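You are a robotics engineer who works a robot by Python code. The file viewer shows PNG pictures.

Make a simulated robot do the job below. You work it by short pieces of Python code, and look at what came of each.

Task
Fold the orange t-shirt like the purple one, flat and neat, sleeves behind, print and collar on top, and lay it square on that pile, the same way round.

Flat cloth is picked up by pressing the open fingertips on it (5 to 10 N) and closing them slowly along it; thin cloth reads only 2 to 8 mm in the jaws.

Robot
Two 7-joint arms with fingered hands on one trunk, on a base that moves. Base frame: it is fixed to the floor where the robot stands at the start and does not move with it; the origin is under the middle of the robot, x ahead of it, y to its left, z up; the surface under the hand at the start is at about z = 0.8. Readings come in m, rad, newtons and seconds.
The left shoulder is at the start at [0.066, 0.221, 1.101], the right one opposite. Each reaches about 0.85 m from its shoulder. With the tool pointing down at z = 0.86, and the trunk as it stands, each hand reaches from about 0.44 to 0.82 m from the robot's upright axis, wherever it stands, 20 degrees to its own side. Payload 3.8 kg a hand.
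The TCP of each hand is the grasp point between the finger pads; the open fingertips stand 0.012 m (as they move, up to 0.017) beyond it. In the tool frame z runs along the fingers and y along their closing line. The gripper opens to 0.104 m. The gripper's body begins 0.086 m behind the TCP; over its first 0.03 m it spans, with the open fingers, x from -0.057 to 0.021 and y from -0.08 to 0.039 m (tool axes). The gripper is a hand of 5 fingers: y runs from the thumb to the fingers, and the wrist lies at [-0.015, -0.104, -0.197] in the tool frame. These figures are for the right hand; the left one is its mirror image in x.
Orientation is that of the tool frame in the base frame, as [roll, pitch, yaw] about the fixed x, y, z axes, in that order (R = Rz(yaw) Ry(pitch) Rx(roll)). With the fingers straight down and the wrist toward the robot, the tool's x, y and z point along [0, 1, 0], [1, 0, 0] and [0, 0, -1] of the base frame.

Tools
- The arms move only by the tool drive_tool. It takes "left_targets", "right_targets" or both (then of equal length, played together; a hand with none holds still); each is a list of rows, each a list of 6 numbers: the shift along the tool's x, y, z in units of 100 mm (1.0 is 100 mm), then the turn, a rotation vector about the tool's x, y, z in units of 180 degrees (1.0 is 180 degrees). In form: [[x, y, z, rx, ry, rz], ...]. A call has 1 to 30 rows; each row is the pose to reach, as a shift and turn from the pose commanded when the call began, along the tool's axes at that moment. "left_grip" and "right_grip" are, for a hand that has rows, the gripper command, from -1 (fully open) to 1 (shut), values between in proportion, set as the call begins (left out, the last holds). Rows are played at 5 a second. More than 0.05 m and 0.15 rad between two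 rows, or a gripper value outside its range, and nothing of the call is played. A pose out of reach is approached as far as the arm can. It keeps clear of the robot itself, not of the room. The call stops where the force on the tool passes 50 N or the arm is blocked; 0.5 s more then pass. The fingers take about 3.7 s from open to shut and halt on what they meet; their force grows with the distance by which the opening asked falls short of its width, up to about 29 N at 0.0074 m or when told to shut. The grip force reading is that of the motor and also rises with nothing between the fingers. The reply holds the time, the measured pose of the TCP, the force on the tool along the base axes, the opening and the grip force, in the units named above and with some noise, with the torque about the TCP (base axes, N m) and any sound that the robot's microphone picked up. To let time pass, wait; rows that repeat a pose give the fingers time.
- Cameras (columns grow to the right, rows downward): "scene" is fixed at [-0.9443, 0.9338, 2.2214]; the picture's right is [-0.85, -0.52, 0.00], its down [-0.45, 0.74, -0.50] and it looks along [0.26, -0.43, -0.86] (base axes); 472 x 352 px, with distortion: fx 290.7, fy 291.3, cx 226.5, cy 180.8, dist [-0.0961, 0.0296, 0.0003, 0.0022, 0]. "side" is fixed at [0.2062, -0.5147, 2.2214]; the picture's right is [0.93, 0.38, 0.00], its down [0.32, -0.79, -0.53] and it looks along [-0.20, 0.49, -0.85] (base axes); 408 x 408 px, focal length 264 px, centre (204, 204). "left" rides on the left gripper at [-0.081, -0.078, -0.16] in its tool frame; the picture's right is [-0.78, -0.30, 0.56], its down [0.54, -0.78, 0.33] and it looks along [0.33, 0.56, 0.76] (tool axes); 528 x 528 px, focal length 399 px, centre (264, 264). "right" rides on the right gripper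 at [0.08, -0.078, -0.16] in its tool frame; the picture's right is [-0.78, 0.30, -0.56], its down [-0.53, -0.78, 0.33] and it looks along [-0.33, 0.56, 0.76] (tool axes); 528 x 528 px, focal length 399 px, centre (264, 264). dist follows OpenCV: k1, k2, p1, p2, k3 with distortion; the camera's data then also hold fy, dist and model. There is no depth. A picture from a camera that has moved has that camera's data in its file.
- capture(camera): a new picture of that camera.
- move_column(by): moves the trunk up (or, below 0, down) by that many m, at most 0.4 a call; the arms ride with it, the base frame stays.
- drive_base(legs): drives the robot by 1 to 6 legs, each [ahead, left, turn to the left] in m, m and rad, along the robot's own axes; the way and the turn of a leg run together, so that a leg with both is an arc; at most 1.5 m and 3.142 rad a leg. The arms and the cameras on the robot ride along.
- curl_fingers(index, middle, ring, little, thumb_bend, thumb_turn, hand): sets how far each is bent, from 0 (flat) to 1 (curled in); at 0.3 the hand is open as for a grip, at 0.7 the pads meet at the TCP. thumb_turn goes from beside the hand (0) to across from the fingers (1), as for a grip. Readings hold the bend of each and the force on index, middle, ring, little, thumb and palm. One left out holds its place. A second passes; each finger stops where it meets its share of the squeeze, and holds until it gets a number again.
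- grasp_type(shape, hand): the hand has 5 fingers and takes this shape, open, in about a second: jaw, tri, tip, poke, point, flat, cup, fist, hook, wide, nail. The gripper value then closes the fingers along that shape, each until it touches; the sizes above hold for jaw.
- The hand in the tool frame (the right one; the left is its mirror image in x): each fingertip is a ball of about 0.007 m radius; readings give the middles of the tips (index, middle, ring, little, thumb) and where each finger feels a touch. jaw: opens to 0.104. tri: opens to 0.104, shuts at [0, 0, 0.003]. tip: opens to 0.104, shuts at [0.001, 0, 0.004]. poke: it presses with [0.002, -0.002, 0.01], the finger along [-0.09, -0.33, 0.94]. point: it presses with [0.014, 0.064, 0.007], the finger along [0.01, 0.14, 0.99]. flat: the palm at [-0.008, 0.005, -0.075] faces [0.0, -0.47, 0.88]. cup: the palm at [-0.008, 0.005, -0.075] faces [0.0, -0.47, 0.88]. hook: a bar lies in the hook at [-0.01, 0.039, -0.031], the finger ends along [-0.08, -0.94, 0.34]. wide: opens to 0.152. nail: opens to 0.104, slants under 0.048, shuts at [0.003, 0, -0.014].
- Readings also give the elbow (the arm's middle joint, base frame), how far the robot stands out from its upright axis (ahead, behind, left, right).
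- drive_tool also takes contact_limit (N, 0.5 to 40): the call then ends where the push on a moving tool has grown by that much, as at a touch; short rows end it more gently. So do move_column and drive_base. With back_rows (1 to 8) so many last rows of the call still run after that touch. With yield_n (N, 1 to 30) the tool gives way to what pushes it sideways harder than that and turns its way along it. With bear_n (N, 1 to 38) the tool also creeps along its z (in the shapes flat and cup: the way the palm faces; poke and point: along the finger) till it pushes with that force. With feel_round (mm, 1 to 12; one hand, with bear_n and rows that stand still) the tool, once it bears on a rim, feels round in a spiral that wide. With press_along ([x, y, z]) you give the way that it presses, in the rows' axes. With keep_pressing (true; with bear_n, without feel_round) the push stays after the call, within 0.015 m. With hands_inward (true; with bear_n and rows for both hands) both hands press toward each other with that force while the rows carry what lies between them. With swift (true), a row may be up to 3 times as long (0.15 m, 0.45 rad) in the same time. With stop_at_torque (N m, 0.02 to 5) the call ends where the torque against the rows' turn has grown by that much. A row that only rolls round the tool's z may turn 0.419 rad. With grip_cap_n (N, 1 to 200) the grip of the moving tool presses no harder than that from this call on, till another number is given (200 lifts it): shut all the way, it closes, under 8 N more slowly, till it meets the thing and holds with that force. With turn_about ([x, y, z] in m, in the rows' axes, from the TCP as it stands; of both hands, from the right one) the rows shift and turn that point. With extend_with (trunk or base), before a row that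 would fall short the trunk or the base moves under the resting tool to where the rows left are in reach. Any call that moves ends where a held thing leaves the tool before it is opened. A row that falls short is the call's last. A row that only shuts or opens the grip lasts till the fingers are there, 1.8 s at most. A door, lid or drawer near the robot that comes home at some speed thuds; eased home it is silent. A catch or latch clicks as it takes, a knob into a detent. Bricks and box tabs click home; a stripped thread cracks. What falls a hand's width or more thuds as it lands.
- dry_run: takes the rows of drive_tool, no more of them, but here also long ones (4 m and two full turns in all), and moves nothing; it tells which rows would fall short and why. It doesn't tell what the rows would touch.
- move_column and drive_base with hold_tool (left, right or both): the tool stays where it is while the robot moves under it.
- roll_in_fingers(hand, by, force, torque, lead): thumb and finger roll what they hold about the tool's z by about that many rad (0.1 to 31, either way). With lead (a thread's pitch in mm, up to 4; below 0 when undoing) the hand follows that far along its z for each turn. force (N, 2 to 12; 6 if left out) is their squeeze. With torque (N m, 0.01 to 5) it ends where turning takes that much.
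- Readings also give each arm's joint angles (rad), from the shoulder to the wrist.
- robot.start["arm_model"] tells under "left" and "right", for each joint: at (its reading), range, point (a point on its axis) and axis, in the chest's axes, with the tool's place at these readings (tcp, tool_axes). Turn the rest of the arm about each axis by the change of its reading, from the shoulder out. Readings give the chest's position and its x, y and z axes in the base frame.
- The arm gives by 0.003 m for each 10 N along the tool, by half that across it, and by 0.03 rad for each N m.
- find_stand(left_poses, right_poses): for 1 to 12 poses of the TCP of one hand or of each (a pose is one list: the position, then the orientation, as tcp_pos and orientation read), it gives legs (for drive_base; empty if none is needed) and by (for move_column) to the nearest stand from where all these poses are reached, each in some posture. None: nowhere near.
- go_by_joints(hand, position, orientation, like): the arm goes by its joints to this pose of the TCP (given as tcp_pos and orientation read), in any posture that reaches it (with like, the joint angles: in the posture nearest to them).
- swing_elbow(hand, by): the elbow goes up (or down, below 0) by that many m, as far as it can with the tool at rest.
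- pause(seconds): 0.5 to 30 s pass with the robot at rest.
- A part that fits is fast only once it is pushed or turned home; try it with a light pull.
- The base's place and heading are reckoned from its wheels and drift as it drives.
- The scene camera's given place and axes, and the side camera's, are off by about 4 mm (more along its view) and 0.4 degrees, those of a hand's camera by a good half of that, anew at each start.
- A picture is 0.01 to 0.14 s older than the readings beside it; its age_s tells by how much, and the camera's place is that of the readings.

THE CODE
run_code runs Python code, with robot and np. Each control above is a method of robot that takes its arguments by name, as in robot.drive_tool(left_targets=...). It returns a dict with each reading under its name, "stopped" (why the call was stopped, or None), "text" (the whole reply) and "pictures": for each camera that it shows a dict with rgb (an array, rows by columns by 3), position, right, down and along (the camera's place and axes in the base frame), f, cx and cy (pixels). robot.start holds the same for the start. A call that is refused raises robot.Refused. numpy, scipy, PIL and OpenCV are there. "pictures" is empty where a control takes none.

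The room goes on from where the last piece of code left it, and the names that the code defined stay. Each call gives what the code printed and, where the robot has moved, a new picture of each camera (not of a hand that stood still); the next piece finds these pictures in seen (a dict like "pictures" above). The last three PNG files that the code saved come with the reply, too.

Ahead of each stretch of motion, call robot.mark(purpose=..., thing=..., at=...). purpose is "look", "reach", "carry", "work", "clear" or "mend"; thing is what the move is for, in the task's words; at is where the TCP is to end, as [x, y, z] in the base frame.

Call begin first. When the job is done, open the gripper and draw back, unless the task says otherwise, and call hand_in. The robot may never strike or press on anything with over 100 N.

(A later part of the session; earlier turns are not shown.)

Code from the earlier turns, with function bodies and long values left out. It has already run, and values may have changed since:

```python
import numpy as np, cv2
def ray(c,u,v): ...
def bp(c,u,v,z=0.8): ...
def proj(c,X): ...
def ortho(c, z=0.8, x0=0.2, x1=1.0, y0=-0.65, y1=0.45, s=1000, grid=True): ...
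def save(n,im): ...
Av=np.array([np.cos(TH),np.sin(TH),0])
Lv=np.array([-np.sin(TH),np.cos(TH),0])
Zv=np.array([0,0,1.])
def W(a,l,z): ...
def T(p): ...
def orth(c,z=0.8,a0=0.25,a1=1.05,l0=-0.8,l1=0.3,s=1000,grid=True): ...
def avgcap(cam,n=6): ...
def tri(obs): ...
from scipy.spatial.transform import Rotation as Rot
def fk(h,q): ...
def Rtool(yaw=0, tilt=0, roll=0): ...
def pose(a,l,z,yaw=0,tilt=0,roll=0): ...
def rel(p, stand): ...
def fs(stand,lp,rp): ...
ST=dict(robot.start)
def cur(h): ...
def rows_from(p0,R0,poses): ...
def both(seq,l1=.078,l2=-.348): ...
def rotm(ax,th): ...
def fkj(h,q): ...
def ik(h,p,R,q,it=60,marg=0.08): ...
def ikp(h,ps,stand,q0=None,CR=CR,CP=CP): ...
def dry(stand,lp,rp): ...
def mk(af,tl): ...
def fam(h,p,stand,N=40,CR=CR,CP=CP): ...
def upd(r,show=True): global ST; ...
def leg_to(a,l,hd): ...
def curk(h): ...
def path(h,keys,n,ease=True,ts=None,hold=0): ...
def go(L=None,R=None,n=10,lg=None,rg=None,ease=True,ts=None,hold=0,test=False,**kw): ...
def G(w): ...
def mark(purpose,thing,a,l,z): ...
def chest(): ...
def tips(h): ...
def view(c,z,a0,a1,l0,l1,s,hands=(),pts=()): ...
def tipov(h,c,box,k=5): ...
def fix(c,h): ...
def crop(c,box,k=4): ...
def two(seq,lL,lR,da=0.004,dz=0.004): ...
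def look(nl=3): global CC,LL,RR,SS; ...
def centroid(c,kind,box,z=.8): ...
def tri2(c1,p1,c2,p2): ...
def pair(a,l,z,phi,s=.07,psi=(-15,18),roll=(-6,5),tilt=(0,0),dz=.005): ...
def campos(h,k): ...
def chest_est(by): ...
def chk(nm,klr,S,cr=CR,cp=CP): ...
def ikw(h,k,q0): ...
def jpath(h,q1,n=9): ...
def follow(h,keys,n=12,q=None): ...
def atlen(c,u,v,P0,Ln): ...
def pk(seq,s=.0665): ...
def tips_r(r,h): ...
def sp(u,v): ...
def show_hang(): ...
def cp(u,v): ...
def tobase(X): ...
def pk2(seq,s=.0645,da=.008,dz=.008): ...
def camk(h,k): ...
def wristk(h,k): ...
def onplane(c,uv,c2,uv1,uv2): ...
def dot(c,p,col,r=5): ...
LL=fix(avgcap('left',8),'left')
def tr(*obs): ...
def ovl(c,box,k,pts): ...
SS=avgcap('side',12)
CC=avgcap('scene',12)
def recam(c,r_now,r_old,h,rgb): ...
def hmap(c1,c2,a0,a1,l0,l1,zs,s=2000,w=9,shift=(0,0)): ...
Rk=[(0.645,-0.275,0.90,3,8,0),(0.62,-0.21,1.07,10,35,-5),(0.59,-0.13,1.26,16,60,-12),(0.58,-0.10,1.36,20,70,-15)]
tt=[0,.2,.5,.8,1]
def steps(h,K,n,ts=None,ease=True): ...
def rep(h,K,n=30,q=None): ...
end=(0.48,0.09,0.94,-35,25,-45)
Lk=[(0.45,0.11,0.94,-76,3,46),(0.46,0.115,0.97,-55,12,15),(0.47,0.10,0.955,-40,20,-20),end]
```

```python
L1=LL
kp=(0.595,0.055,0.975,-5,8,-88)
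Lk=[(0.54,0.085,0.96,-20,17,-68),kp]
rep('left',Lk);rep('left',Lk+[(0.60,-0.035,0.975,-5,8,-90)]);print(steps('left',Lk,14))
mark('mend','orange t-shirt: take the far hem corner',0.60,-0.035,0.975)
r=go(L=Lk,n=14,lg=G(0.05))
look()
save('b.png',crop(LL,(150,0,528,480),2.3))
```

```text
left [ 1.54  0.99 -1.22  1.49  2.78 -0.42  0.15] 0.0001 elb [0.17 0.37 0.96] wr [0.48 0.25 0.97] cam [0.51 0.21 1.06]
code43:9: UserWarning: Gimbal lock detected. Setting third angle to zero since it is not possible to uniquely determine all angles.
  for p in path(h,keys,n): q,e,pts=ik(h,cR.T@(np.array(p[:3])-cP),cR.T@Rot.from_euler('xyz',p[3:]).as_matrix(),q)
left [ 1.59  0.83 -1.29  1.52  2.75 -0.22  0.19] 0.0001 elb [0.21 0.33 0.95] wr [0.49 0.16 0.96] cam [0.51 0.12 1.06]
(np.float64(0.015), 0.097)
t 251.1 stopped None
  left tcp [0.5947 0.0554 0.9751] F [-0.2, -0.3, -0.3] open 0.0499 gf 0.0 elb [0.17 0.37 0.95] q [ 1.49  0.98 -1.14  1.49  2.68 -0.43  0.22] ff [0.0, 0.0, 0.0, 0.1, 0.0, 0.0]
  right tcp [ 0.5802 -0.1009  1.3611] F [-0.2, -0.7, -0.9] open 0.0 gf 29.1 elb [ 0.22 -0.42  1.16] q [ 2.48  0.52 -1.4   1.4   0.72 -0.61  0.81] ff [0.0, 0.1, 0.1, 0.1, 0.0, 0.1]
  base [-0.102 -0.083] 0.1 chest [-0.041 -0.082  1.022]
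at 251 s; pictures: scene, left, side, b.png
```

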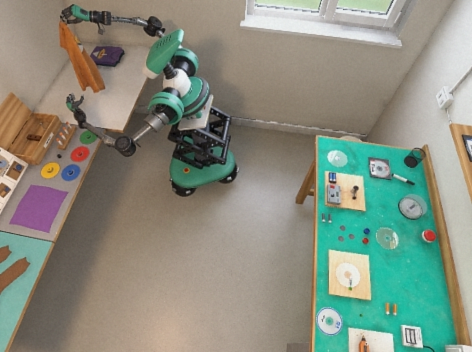

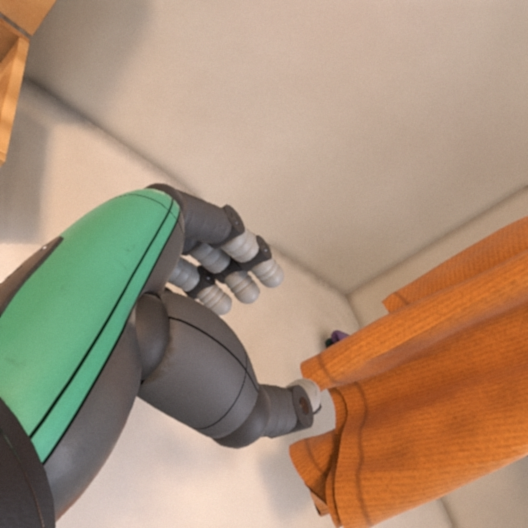

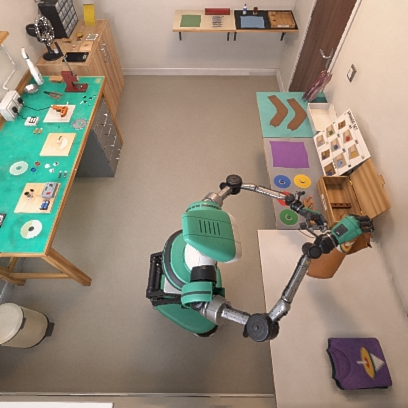

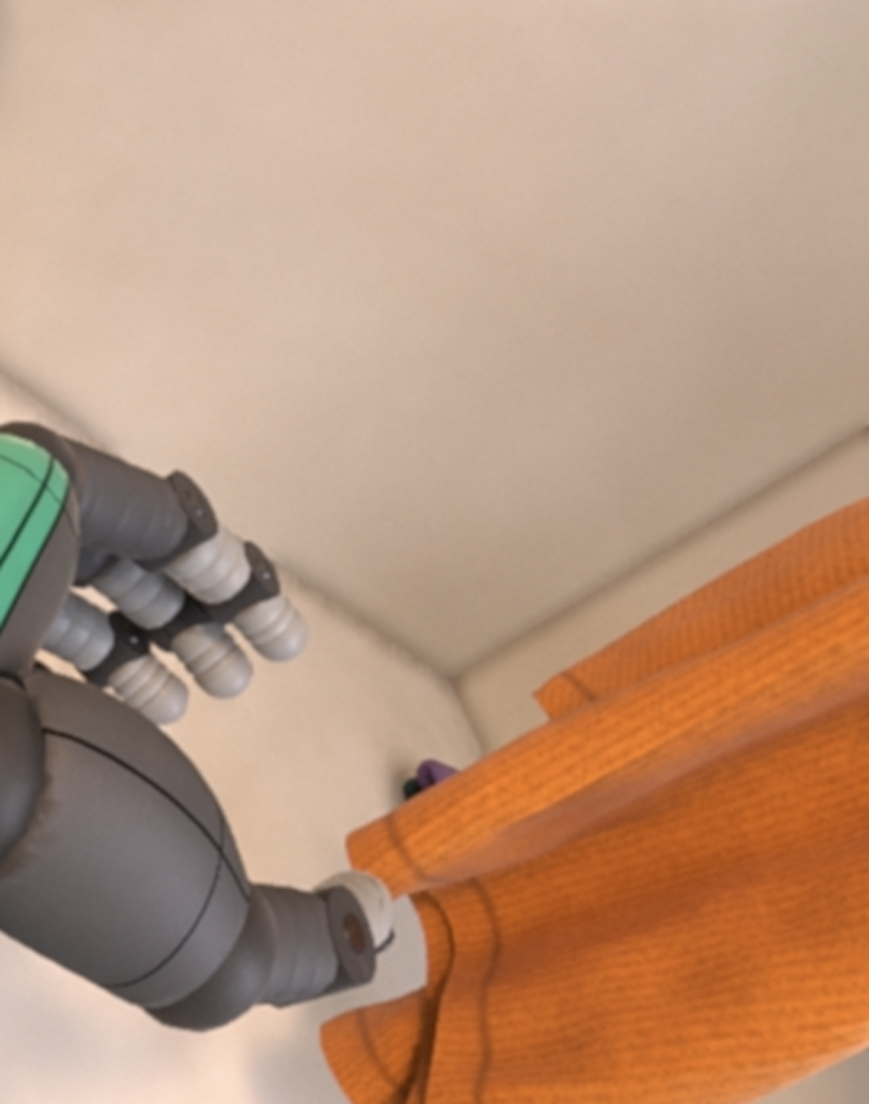

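```python
LL=fix(avgcap('left',8),'left')
save('b.png',crop(LL,(270,200,528,528),3.6))
print('A',tr((L1,282,189),(LL,301,364)),tr((L1,302,191),(LL,318,386)))
print('stitch A',tr((L1,285,172),(LL,318,353)))
print('B',tr((L1,330,187),(LL,338,392)))
for z in(0.95,1.0,1.05,1.1): print(z,T(bp(LL,383,302,z)).round(3))
d=ray(LL,383,302);d=d/np.linalg.norm(d)
for s in(0.25,0.3,0.35,0.4,0.45): p=np.array(LL['position'])+s*d;print(s,T(p).round(3),np.round(proj(L1,p)),np.round(proj(CC,p),1),np.round(proj(SS,p),1))
```

```text
A (array([ 0.604, -0.013,  0.945]), [array([ 0.4, -1.3]), array([-1.4,  0.9])]) (array([ 0.589, -0.021,  0.948]), [array([ 0.3, -0.7]), array([-0.8,  0.5])])
stitch A (array([ 0.605, -0.015,  0.959]), [array([ 0.3, -1. ]), array([-1.1,  0.7])])
B (array([ 0.591, -0.055,  0.945]), [array([ 0.2, -0.6]), array([-0.7,  0.4])])
0.95 [ 0.756 -0.318  0.95 ]
1.0 [ 0.638 -0.071  1.   ]
1.05 [0.521 0.177 1.05 ]
1.1 [0.404 0.424 1.1  ]
0.25 [ 0.612 -0.015  1.011] [289.  99.] [79.1 84. ] [327.5 239.9]
0.3 [ 0.633 -0.059  1.002] [312. 102.] [79.7 80.1] [333.2 249. ]
0.35 [ 0.654 -0.104  0.993] [330. 105.] [80.3 76.3] [339.1 258.4]
0.4 [ 0.675 -0.148  0.984] [344. 107.] [80.8 72.6] [345.1 267.9]
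0.45 [ 0.696 -0.192  0.975] [355. 108.] [81.4 69.1] [351.3 277.7]
at 251 s; pictures: b.png
```

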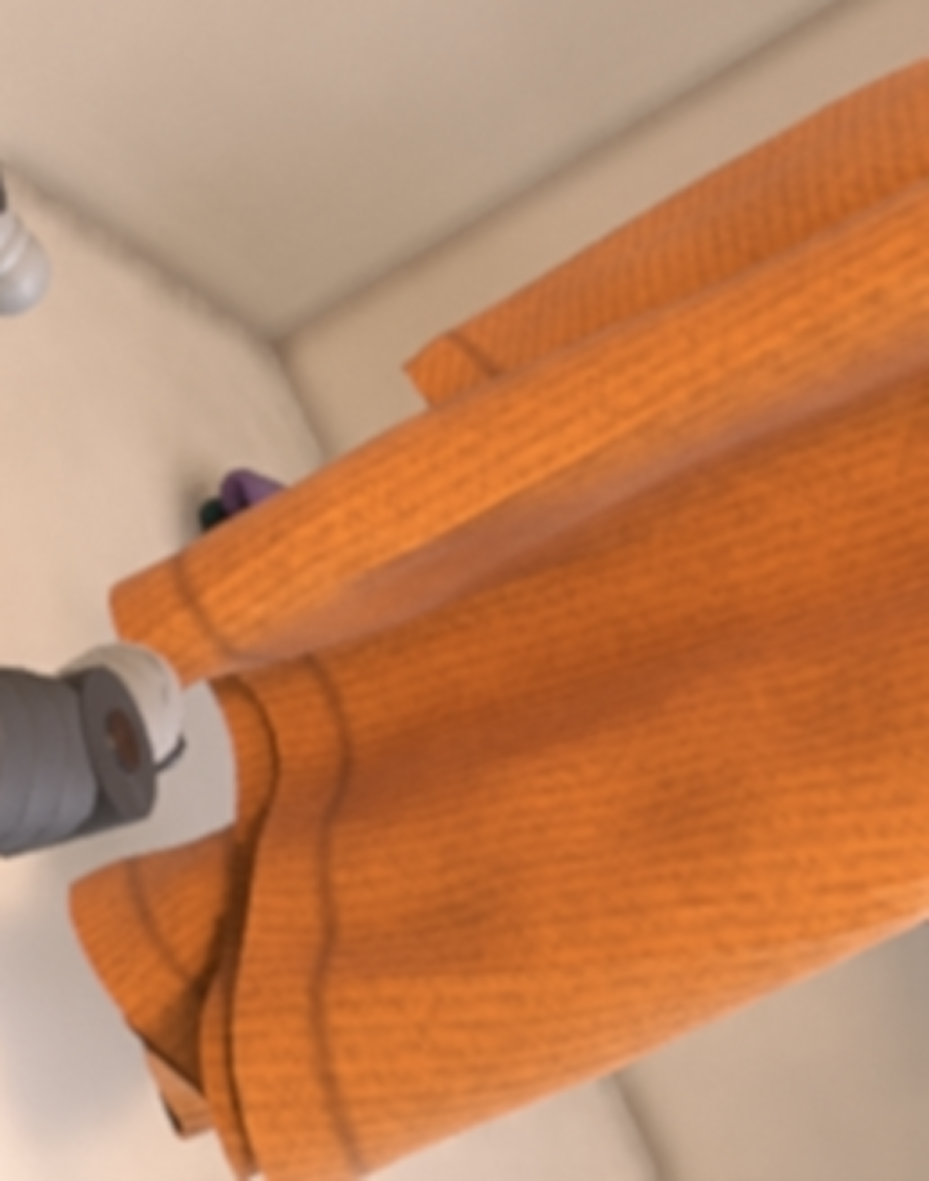

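```python
r=go(L=[(0.596,-0.005,0.976,-5,6,-90.5),(0.594,-0.040,0.977,-5,6,-92)],n=9,lg=G(0.044))
look()
save('b.png',crop(LL,(180,150,480,480),3.2))
```

```text
t 253.2 stopped None
  left tcp [ 0.5941 -0.0403  0.9773] F [-0.4, -0.4, -0.3] open 0.044 gf 0.0 elb [0.21 0.32 0.91] q [ 1.39  0.76 -1.02  1.51  2.35 -0.32  0.48] ff [0.1, 0.0, 0.1, 0.0, 0.1, 0.0]
  right tcp [ 0.5804 -0.101   1.3608] F [-0.5, -0.7, -0.9] open 0.0 gf 29.3 elb [ 0.22 -0.42  1.16] q [ 2.48  0.52 -1.4   1.4   0.72 -0.61  0.81] ff [0.1, 0.1, 0.1, 0.0, 0.0, 0.1]
  base [-0.102 -0.083] 0.1 chest [-0.04  -0.082  1.022]
at 253 s; pictures: scene, left, side, b.png
```

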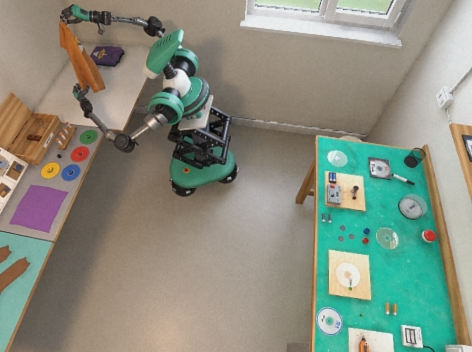

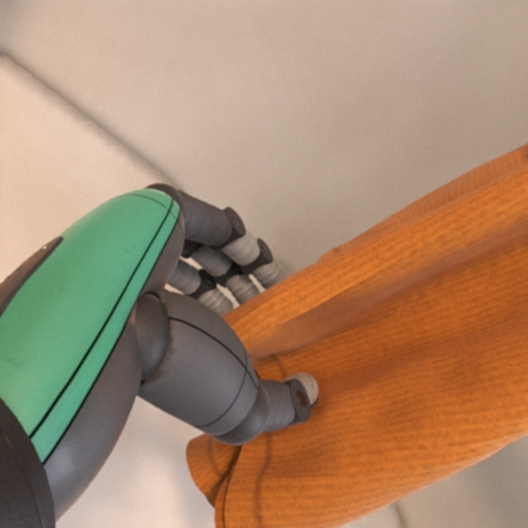

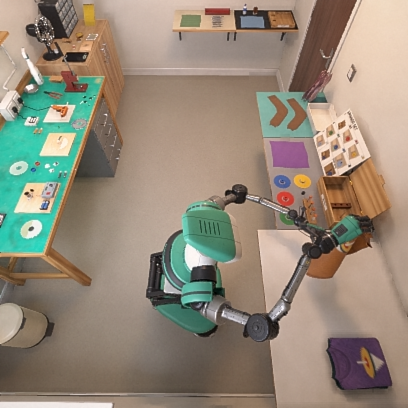

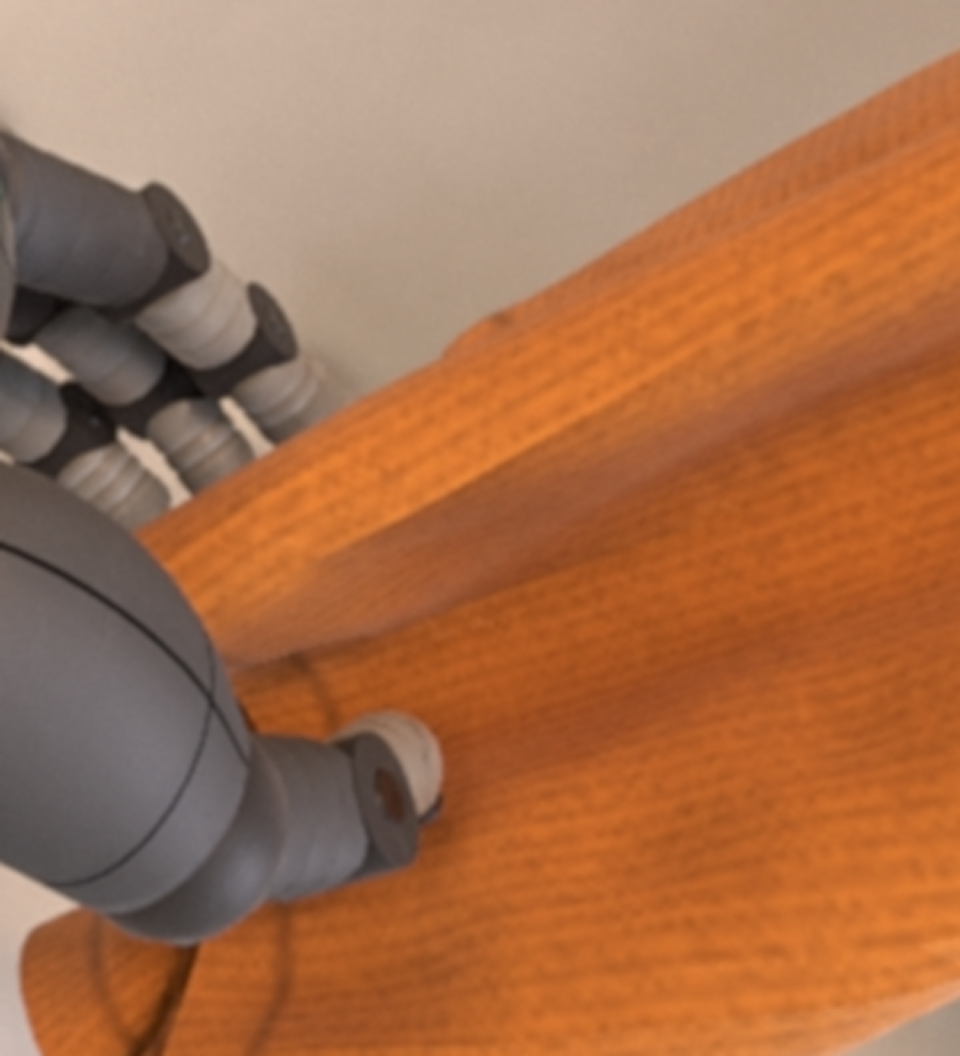

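```python
r=go(L=[(0.595,-0.035,0.977,-5,6,-92)],n=2,hold=7,lg=1,ease=False)
print(np.round(ST['left_fingertips'],4))
look()
save('b.png',crop(LL,(180,150,480,480),3.2))
```

```text
t 255.5 stopped None
  left tcp [ 0.595  -0.0349  0.9767] F [-0.1, -0.3, -0.2] open 0.0 gf 4.7 elb [0.2  0.32 0.91] q [ 1.37  0.76 -1.    1.51  2.35 -0.33  0.47] ff [0.0, 0.0, 0.0, 0.0, 0.1, 0.0]
  right tcp [ 0.5805 -0.1009  1.3607] F [-0.5, -0.6, -0.9] open 0.0 gf 28.8 elb [ 0.22 -0.42  1.16] q [ 2.48  0.52 -1.4   1.4   0.72 -0.61  0.81] ff [0.0, 0.0, 0.0, 0.1, 0.0, 0.0]
  base [-0.102 -0.083] 0.1 chest [-0.04  -0.082  1.022]
[[-0.0071  0.0071  0.0052]
 [ 0.0116  0.0026  0.0055]
 [ 0.0273  0.0004  0.0001]
 [ 0.0426  0.0009 -0.0125]
 [-0.0005 -0.0107  0.0048]]
at 258 s; pictures: scene, left, side, b.png
```

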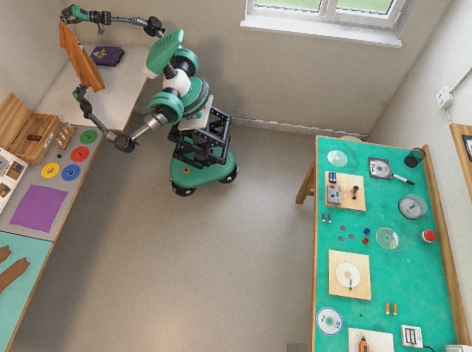

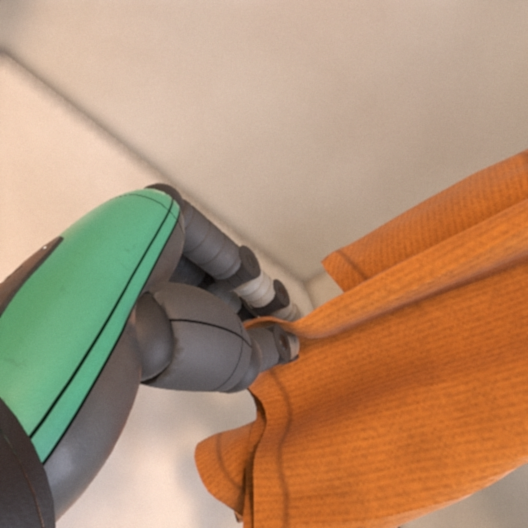

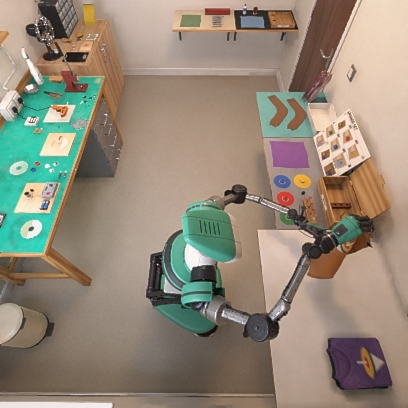

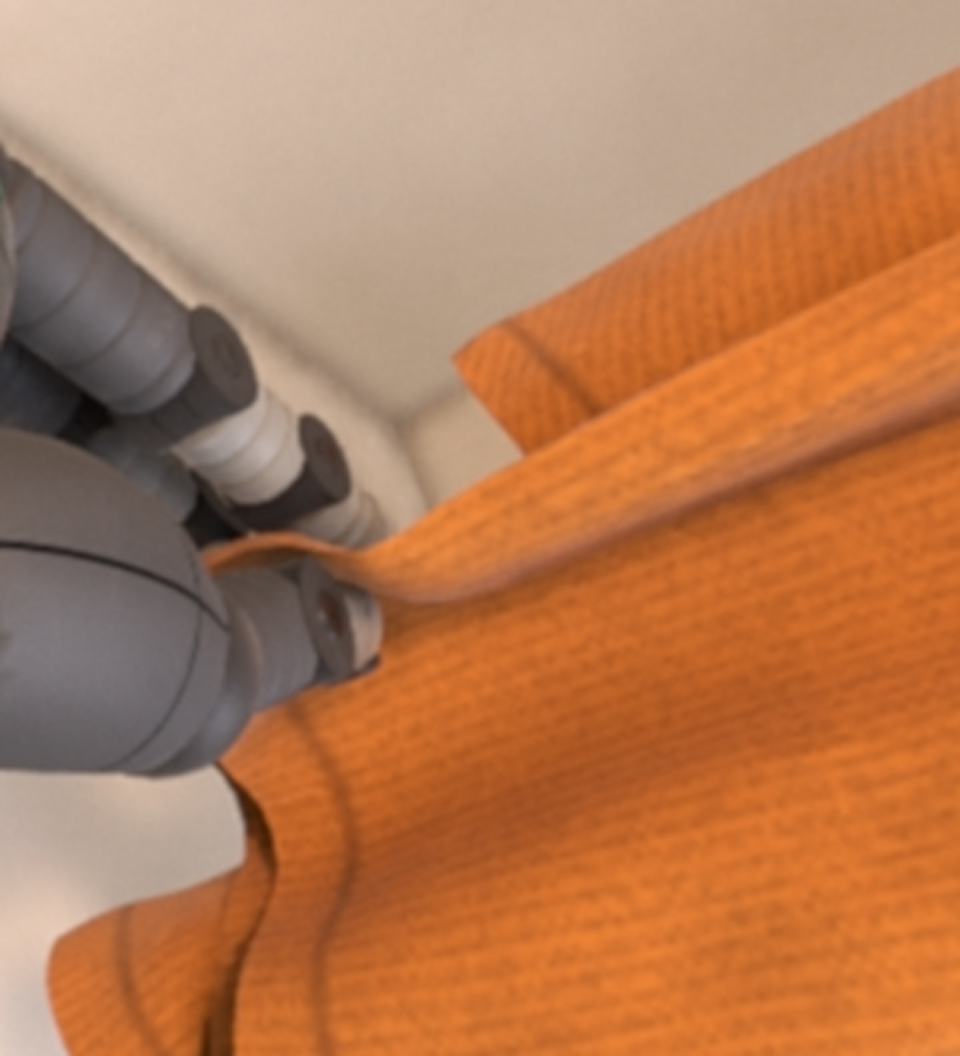

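```python
Rk=[];Lk=[]
for phi,a,l,z,d,ry,rt,rr,lt in[(35,0.595,-0.18,1.335,0.39,15,58,-10,14),(63,0.61,-0.265,1.27,0.392,10,45,-4,24),(90,0.62,-0.305,1.215,0.395,6,35,0,32)]:
    f=np.radians(phi);Rk.append((a,l,z,ry,rt,rr));Lk.append((a+0.004,l+d*np.sin(f),z-d*np.cos(f),-2,lt,-(90-phi)*1.14))
print(np.round(Lk,3));rep('left',Lk);rep('right',Rk);tt=[0,.33,.67,1]
print(steps('left',Lk,24,tt),steps('right',Rk,24,tt))
mark('work','orange t-shirt: spread it along the far fold line',*Lk[-1][:3])
r=go(L=Lk,R=Rk,n=24,ts=tt,hold=3)
look()
save('b.png',np.hstack([LL['rgb'],RR['rgb']]))
save('s.png',np.hstack([crop(SS,(288,205,408,325),6),crop(CC,(20,10,140,130),6)]))
```

```text
[[ 5.990e-01  4.400e-02  1.016e+00 -2.000e+00  1.400e+01 -6.270e+01]
 [ 6.140e-01  8.400e-02  1.092e+00 -2.000e+00  2.400e+01 -3.078e+01]
 [ 6.240e-01  9.000e-02  1.215e+00 -2.000e+00  3.200e+01  0.000e+00]]
left [ 2.52  0.61 -1.57  1.25  1.23 -1.1   0.7 ] 0.0004 elb [0.2  0.28 1.16] wr [0.43 0.11 1.33] cam [0.47 0.01 1.31]
right [ 2.46  0.77 -1.49  1.32  1.26 -1.02  0.55] 0.0 elb [ 0.19 -0.49  1.14] wr [ 0.42 -0.34  1.32] cam [ 0.46 -0.24  1.3 ]
(np.float64(0.019), 0.156) (np.float64(0.024), 0.059)
Traceback (most recent call last):
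  File "code128", line 7, in <module>
    r=go(L=Lk,R=Rk,n=24,ts=tt,hold=3)
  File "code12", line 44, in go
    return upd(robot.drive_tool(**kw))
               ~~~~~~~~~~~~~~~~^^^^^^
Refused: row 8 steps farther than a row can; nothing moved
at 258 s; pictures: scene, side
```

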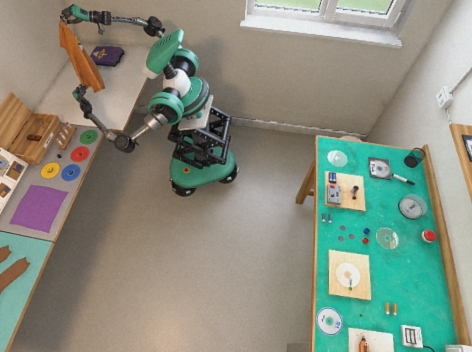

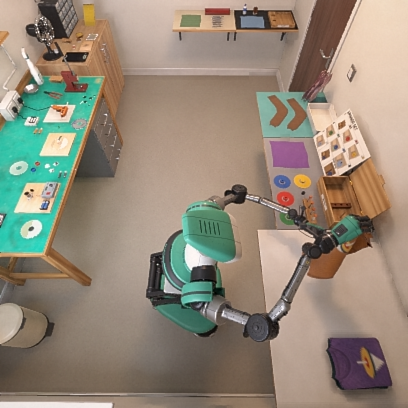

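```python
_curk0=curk
def curk(h):
    k=_curk0(h)
    if abs(k[4])>110:
        k[3]-=180*np.sign(k[3]);k[4]-=180*np.sign(k[4]);k[5]=180*np.sign(k[5])-k[5]
    return k
print(curk('left').round(2),np.abs(Rtool(*curk('left')[3:])-cur('left')[1].as_matrix()).max())
k0=curk('left');
Lk=[tuple(k) for k in Lk]
print(steps('left',Lk,22,tt),steps('right',Rk,22,tt))
for p in path('left',Lk,22,True,tt)[::3]:
    Rm=Rot.from_euler('xyz',p[3:]).as_matrix();print(T(p[:3]).round(3),'z',T(Rm[:,2]).round(2),'y',T(Rm[:,1]).round(2))
```

```text
[ 6.000e-01 -3.000e-02  9.800e-01 -8.350e+00  9.220e+00 -9.251e+01] 2.220446049250313e-16
(np.float64(0.021), 0.134) (np.float64(0.027), 0.065)
[ 0.595 -0.031  0.978] z [ 0.02 -1.    0.02] y [ 1.    0.02 -0.  ]
[ 0.595 -0.012  0.983] z [ 0.07 -0.99 -0.08] y [1.   0.07 0.01]
[0.597 0.022 0.999] z [ 0.16 -0.95 -0.29] y [0.99 0.15 0.06]
[0.602 0.058 1.032] z [ 0.25 -0.79 -0.56] y [0.97 0.19 0.16]
[0.613 0.084 1.087] z [ 0.38 -0.51 -0.77] y [0.92 0.18 0.34]
[0.62  0.088 1.148] z [ 0.47 -0.25 -0.85] y [0.88 0.09 0.46]
[0.623 0.09  1.192] z [ 0.51 -0.09 -0.86] y [0.86 0.01 0.51]
[0.624 0.09  1.215] z [ 0.53 -0.02 -0.85] y [ 0.85 -0.03  0.53]
at 258 s; pictures: none, as the robot has not moved
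```

```python
r=go(L=Lk,R=Rk,n=24,ts=tt,hold=3)
look()
save('b.png',np.hstack([LL['rgb'],RR['rgb']]))
save('s.png',np.hstack([crop(SS,(288,205,408,325),6),crop(CC,(20,10,140,130),6)]))
```

```text
t 263.0 stopped None
  left tcp [0.6231 0.0892 1.2155] F [0.2, -0.6, -0.4] open 0.0 gf 28.5 elb [0.19 0.28 1.18] q [ 2.61  0.61 -1.72  1.25  1.32 -1.04  0.72] ff [0.1, 0.0, 0.0, 0.0, 0.0, 0.0]
  right tcp [ 0.6203 -0.3053  1.2158] F [-0.2, -0.5, -0.8] open 0.0 gf 28.5 elb [ 0.19 -0.49  1.14] q [ 2.45  0.77 -1.47  1.32  1.25 -1.02  0.55] ff [0.0, 0.1, 0.0, 0.1, 0.0, 0.0]
  base [-0.102 -0.083] 0.1 chest [-0.041 -0.082  1.022]
at 264 s; pictures: scene, right, left, side, b.png, s.png
```

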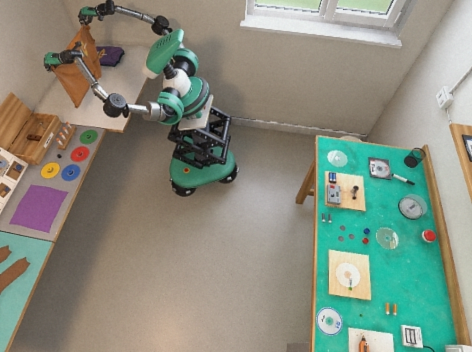

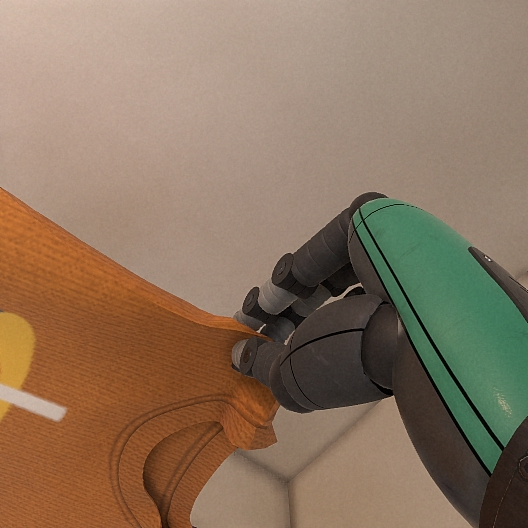

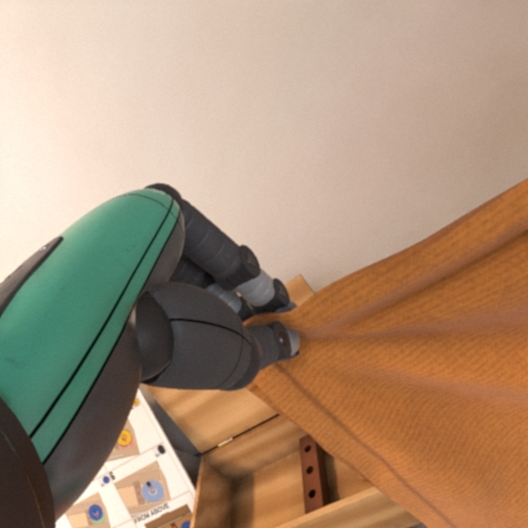

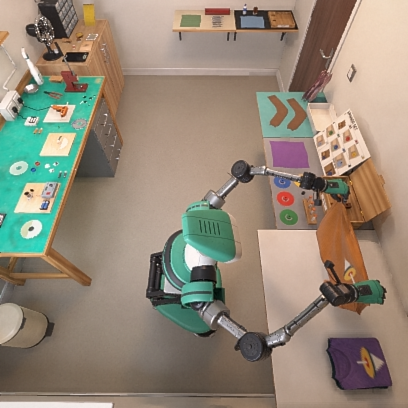

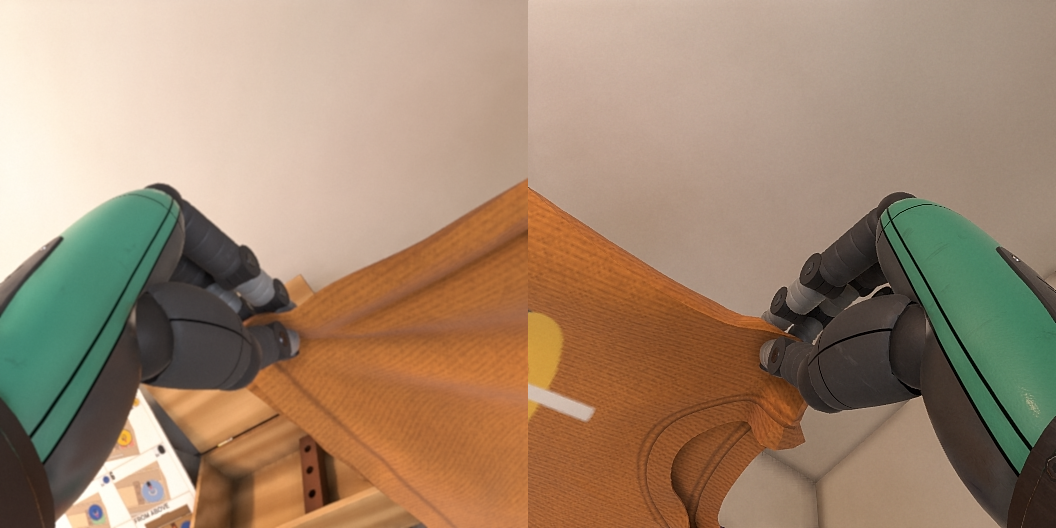

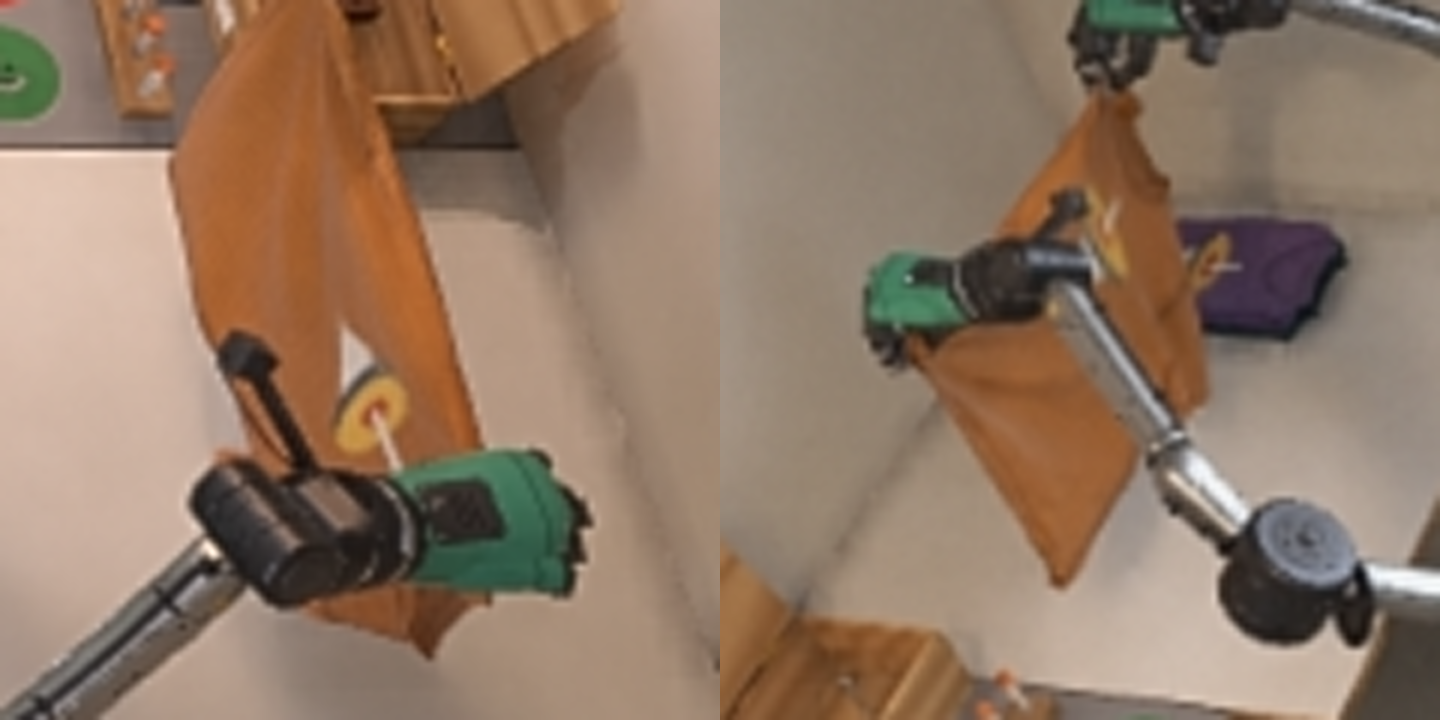

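```python
SS=avgcap('side',10);CC=avgcap('scene',10)
pts=list(tips('left')[[0,4]])+list(tips('right')[[0,4]])+[(0.63,0.115,z) for z in(1.1,1.05,1.0,0.95,0.9,0.85)]
save('s.png',ovl(SS,(305,185,385,320),8,pts));save('c.png',ovl(CC,(35,10,115,120),9,pts))
print('corner',tr((SS,316.3,231.7),(CC,76.7,107.8)),tr((SS,316.3,231.7),(CC,78.2,110.3)))
def orthv(c,a,l0,l1,z0,z1,s):
    zs=z1-np.arange(int((z1-z0)*s))/s;ys=l1-np.arange(int((l1-l0)*s))/s
    Z,Y=np.meshgrid(zs,ys,indexing='ij');u,v=proj(c,a*Av+Y[...,None]*Lv+Z[...,None]*Zv)
    im=cv2.remap(np.ascontiguousarray(c['rgb']),u.astype('f4'),v.astype('f4'),cv2.INTER_CUBIC);ov=im.copy()
    for z in np.arange(np.ceil(z0*20)/20,z1,.05): r=int((z1-z)*s);cv2.line(ov,(0,r),(im.shape[1],r),(0,255,255),1);cv2.putText(im,'%.2f'%z,(2,r-2),0,.4,(0,0,255),1)
    for y in np.arange(np.ceil(l0*20)/20,l1,.05): r=int((l1-y)*s);cv2.line(ov,(r,0),(r,im.shape[0]),(0,255,255),1);cv2.putText(im,'%.2f'%y,(r+2,12),0,.4,(0,0,255),1)
    return cv2.addWeighted(ov,.3,im,.7,0)
save('v.png',np.hstack([orthv(SS,0.628,-0.42,0.2,0.78,1.28,1200),orthv(CC,0.628,-0.42,0.2,0.78,1.28,1200)]))
```

```text
corner (array([0.624, 0.087, 0.901]), [array([ 1.1, -0.5]), array([1.1, 0.3])]) (array([0.626, 0.091, 0.885]), [array([ 0.1, -0. ]), array([0.1, 0. ])])
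at 264 s; pictures: s.png, c.png, v.png
```

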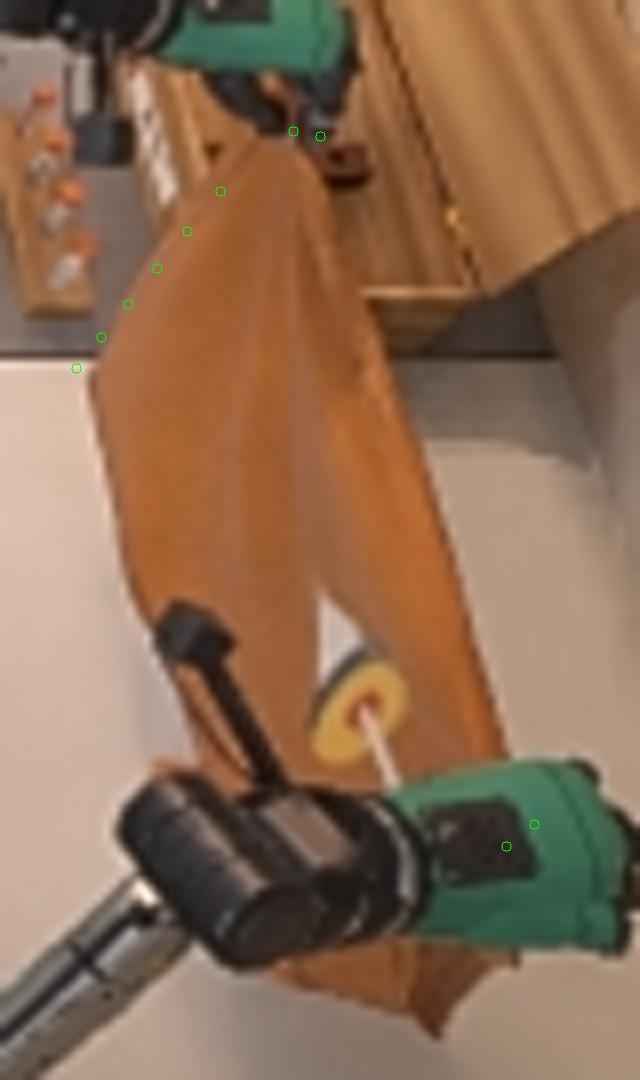

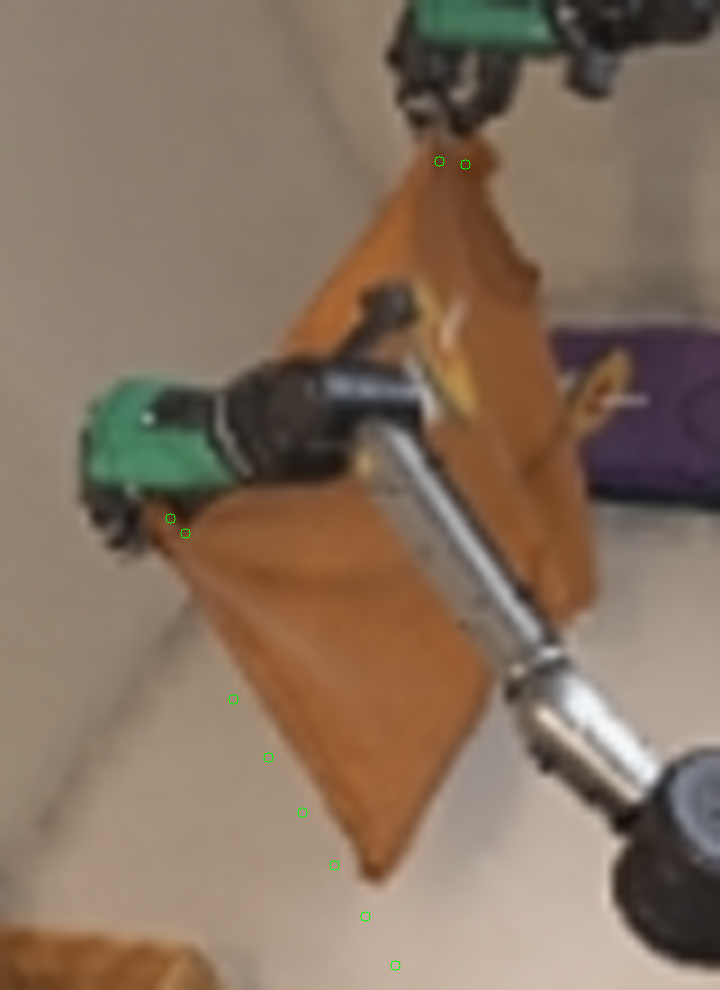

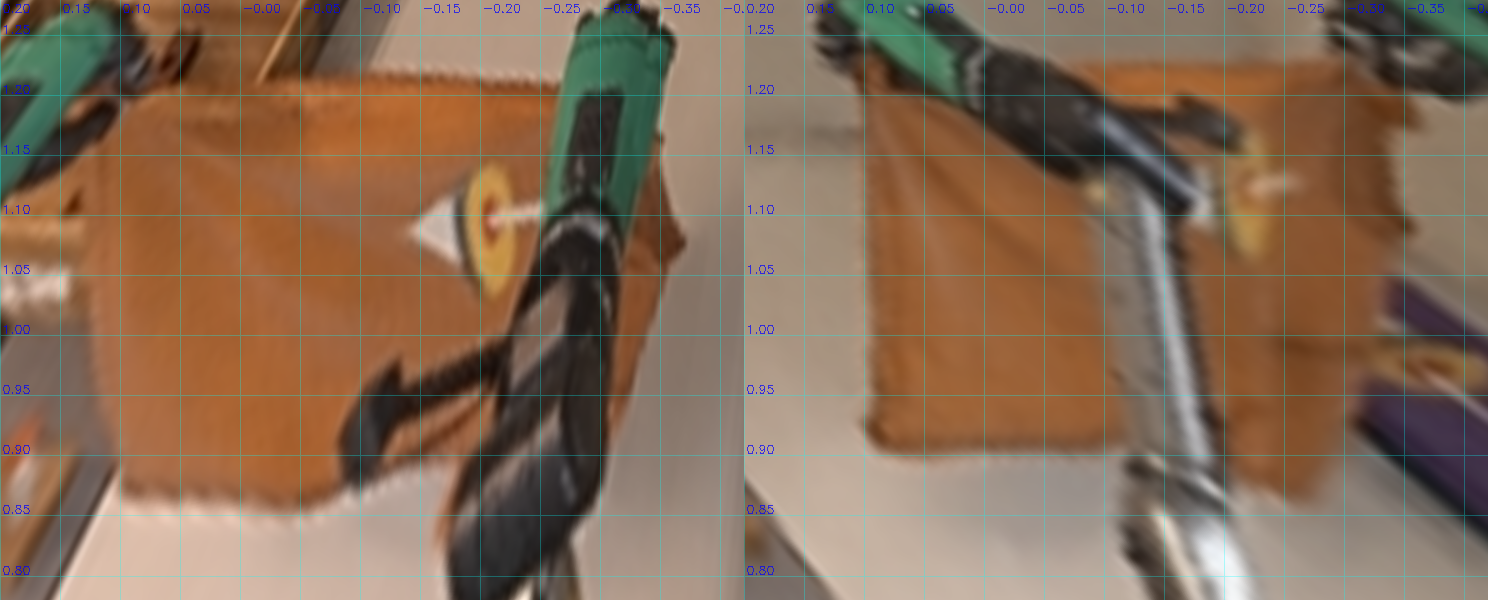

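```python
Rk=[(0.51,-0.303,1.205,6,28,0),(0.42,-0.30,1.16,6,20,0),(0.42,-0.30,1.085,6,14,0),(0.505,-0.30,0.985,6,8,0),(0.60,-0.30,0.88,6,2,0),(0.65,-0.30,0.828,6,0,0),(0.655,-0.30,0.822,6,0,0)]
Lk=[(0.513,0.089,1.24,-2,28,0),(0.423,0.089,1.215,0,20,0),(0.423,0.089,1.145,0,14,0),(0.508,0.089,1.045,0,8,0),(0.603,0.089,0.94,0,2,0),(0.665,0.089,0.875,0,0,0),(0.712,0.089,0.828,0,0,0)]
tt=[0,.16,.31,.42,.59,.77,.89,1]
go(L=Lk,R=Rk,n=30,ts=tt,test=True)
for i in(2,3,4,7):
    rep('left',Lk[:i]);rep('right',Rk[:i])
print(steps('left',Lk,30,tt),steps('right',Rk,30,tt))
```

```text
DRY: every row is in reach
left [ 2.87  0.86 -1.63  1.76  1.55 -1.51  0.9 ] 0.0 elb [0.12 0.34 1.19] wr [0.26 0.1  1.36] cam [0.29 0.01 1.34]
right [ 2.6   1.12 -1.41  1.95  1.49 -1.47  0.76] 0.0 elb [ 0.11 -0.55  1.11] wr [ 0.26 -0.33  1.31] cam [ 0.28 -0.23  1.28]
left [ 2.81  0.93 -1.68  1.9   1.56 -1.49  0.96] 0.0001 elb [0.12 0.36 1.17] wr [0.27 0.1  1.31] cam [0.31 0.01 1.28]
right [ 2.51  1.19 -1.47  2.07  1.47 -1.43  0.81] 0.0001 elb [ 0.1  -0.56  1.09] wr [ 0.27 -0.33  1.25] cam [ 0.3  -0.23  1.22]
left [ 2.59  0.86 -1.8   1.78  1.46 -1.3   0.94] 0.0001 elb [0.16 0.34 1.14] wr [0.38 0.1  1.23] cam [0.41 0.01 1.19]
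right [ 2.32  1.08 -1.61  1.9   1.34 -1.23  0.77] 0.0001 elb [ 0.15 -0.55  1.08] wr [ 0.38 -0.33  1.17] cam [ 0.4  -0.23  1.13]
left [ 1.99  0.24 -1.83  0.59  1.58 -0.92  0.41] 0.0007 elb [0.29 0.18 1.03] wr [0.61 0.1  1.02] cam [0.63 0.01 0.99]
right [ 1.99  0.63 -1.71  1.13  1.4  -0.94  0.48] 0.0005 elb [ 0.25 -0.45  1.03] wr [ 0.55 -0.33  1.02] cam [ 0.57 -0.23  0.98]
(np.float64(0.049), 0.053) (np.float64(0.049), 0.053)
at 264 s; pictures: scene, side
```

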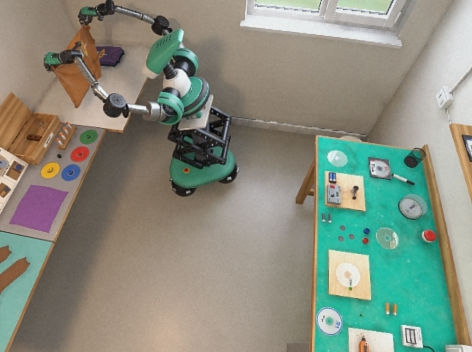

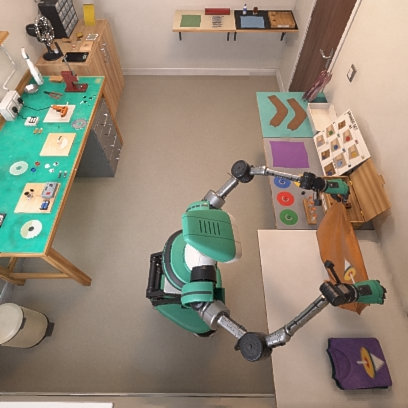

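```python
lr,ll=-0.32,0.069
Rk=[(0.51,-0.313,1.205,6,28,0),(0.425,lr,1.16,6,20,0),(0.415,lr,1.09,6,14,0)]
Lk=[(0.513,0.079,1.24,-2,28,0),(0.428,ll,1.215,0,20,0),(0.418,ll,1.15,0,14,0)]
mark('mend','orange t-shirt: lay it face up to pinch the hem on the fold line',0.70,ll,0.828)
r=go(L=Lk,R=Rk,n=18,ts=[0,.38,.72,1])
Rk=[(0.50,lr,0.99,6,8,0),(0.595,lr,0.882,6,2,0),(0.643,lr,0.83,6,0,0),(0.648,lr,0.824,6,0,0)]
Lk=[(0.503,ll,1.05,0,8,0),(0.598,ll,0.942,0,2,0),(0.657,ll,0.877,0,0,0),(0.702,ll,0.83,0,0,0)]
r=go(L=Lk,R=Rk,n=22,ts=[0,.3,.63,.83,1])
look()
save('b.png',np.hstack([LL['rgb'],RR['rgb']]))
save('s.png',view(SS,0.803,0.25,0.9,-0.7,0.25,1100))
```

```text
t 267.5 stopped None
  left tcp [0.419  0.0686 1.1492] F [-0.1, -0.6, -0.1] open 0.0 gf 29.0 elb [0.16 0.34 1.15] q [ 2.56  0.87 -1.37  1.89  1.44 -1.65  1.  ] ff [0.0, 0.0, 0.0, 0.0, 0.0, 0.1]
  right tcp [ 0.4143 -0.3203  1.0901] F [-0.1, -0.2, -0.9] open 0.0 gf 29.0 elb [ 0.09 -0.57  1.08] q [ 2.54  1.24 -1.47  2.07  1.5  -1.44  0.75] ff [0.0, 0.0, 0.1, 0.0, 0.0, 0.1]
  base [-0.102 -0.083] 0.1 chest [-0.04  -0.082  1.022]
t 272.8 stopped None
  left tcp [0.7006 0.0685 0.8296] F [-0.2, -0.4, 0.0] open 0.0 gf 28.6 elb [0.29 0.19 1.02] q [ 1.94  0.28 -1.62  0.7   1.34 -1.    0.51] ff [0.0, 0.0, 0.0, 0.0, 0.1, 0.0]
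  right tcp [ 0.6479 -0.3199  0.8244] F [0.0, -0.5, -0.5] open 0.0 gf 28.8 elb [ 0.24 -0.47  1.03] q [ 2.    0.69 -1.72  1.17  1.41 -0.94  0.45] ff [0.1, 0.1, 0.0, 0.0, 0.0, 0.0]
  base [-0.102 -0.083] 0.1 chest [-0.041 -0.082  1.022]
at 279 s; pictures: scene, right, left, side, b.png, s.png
```

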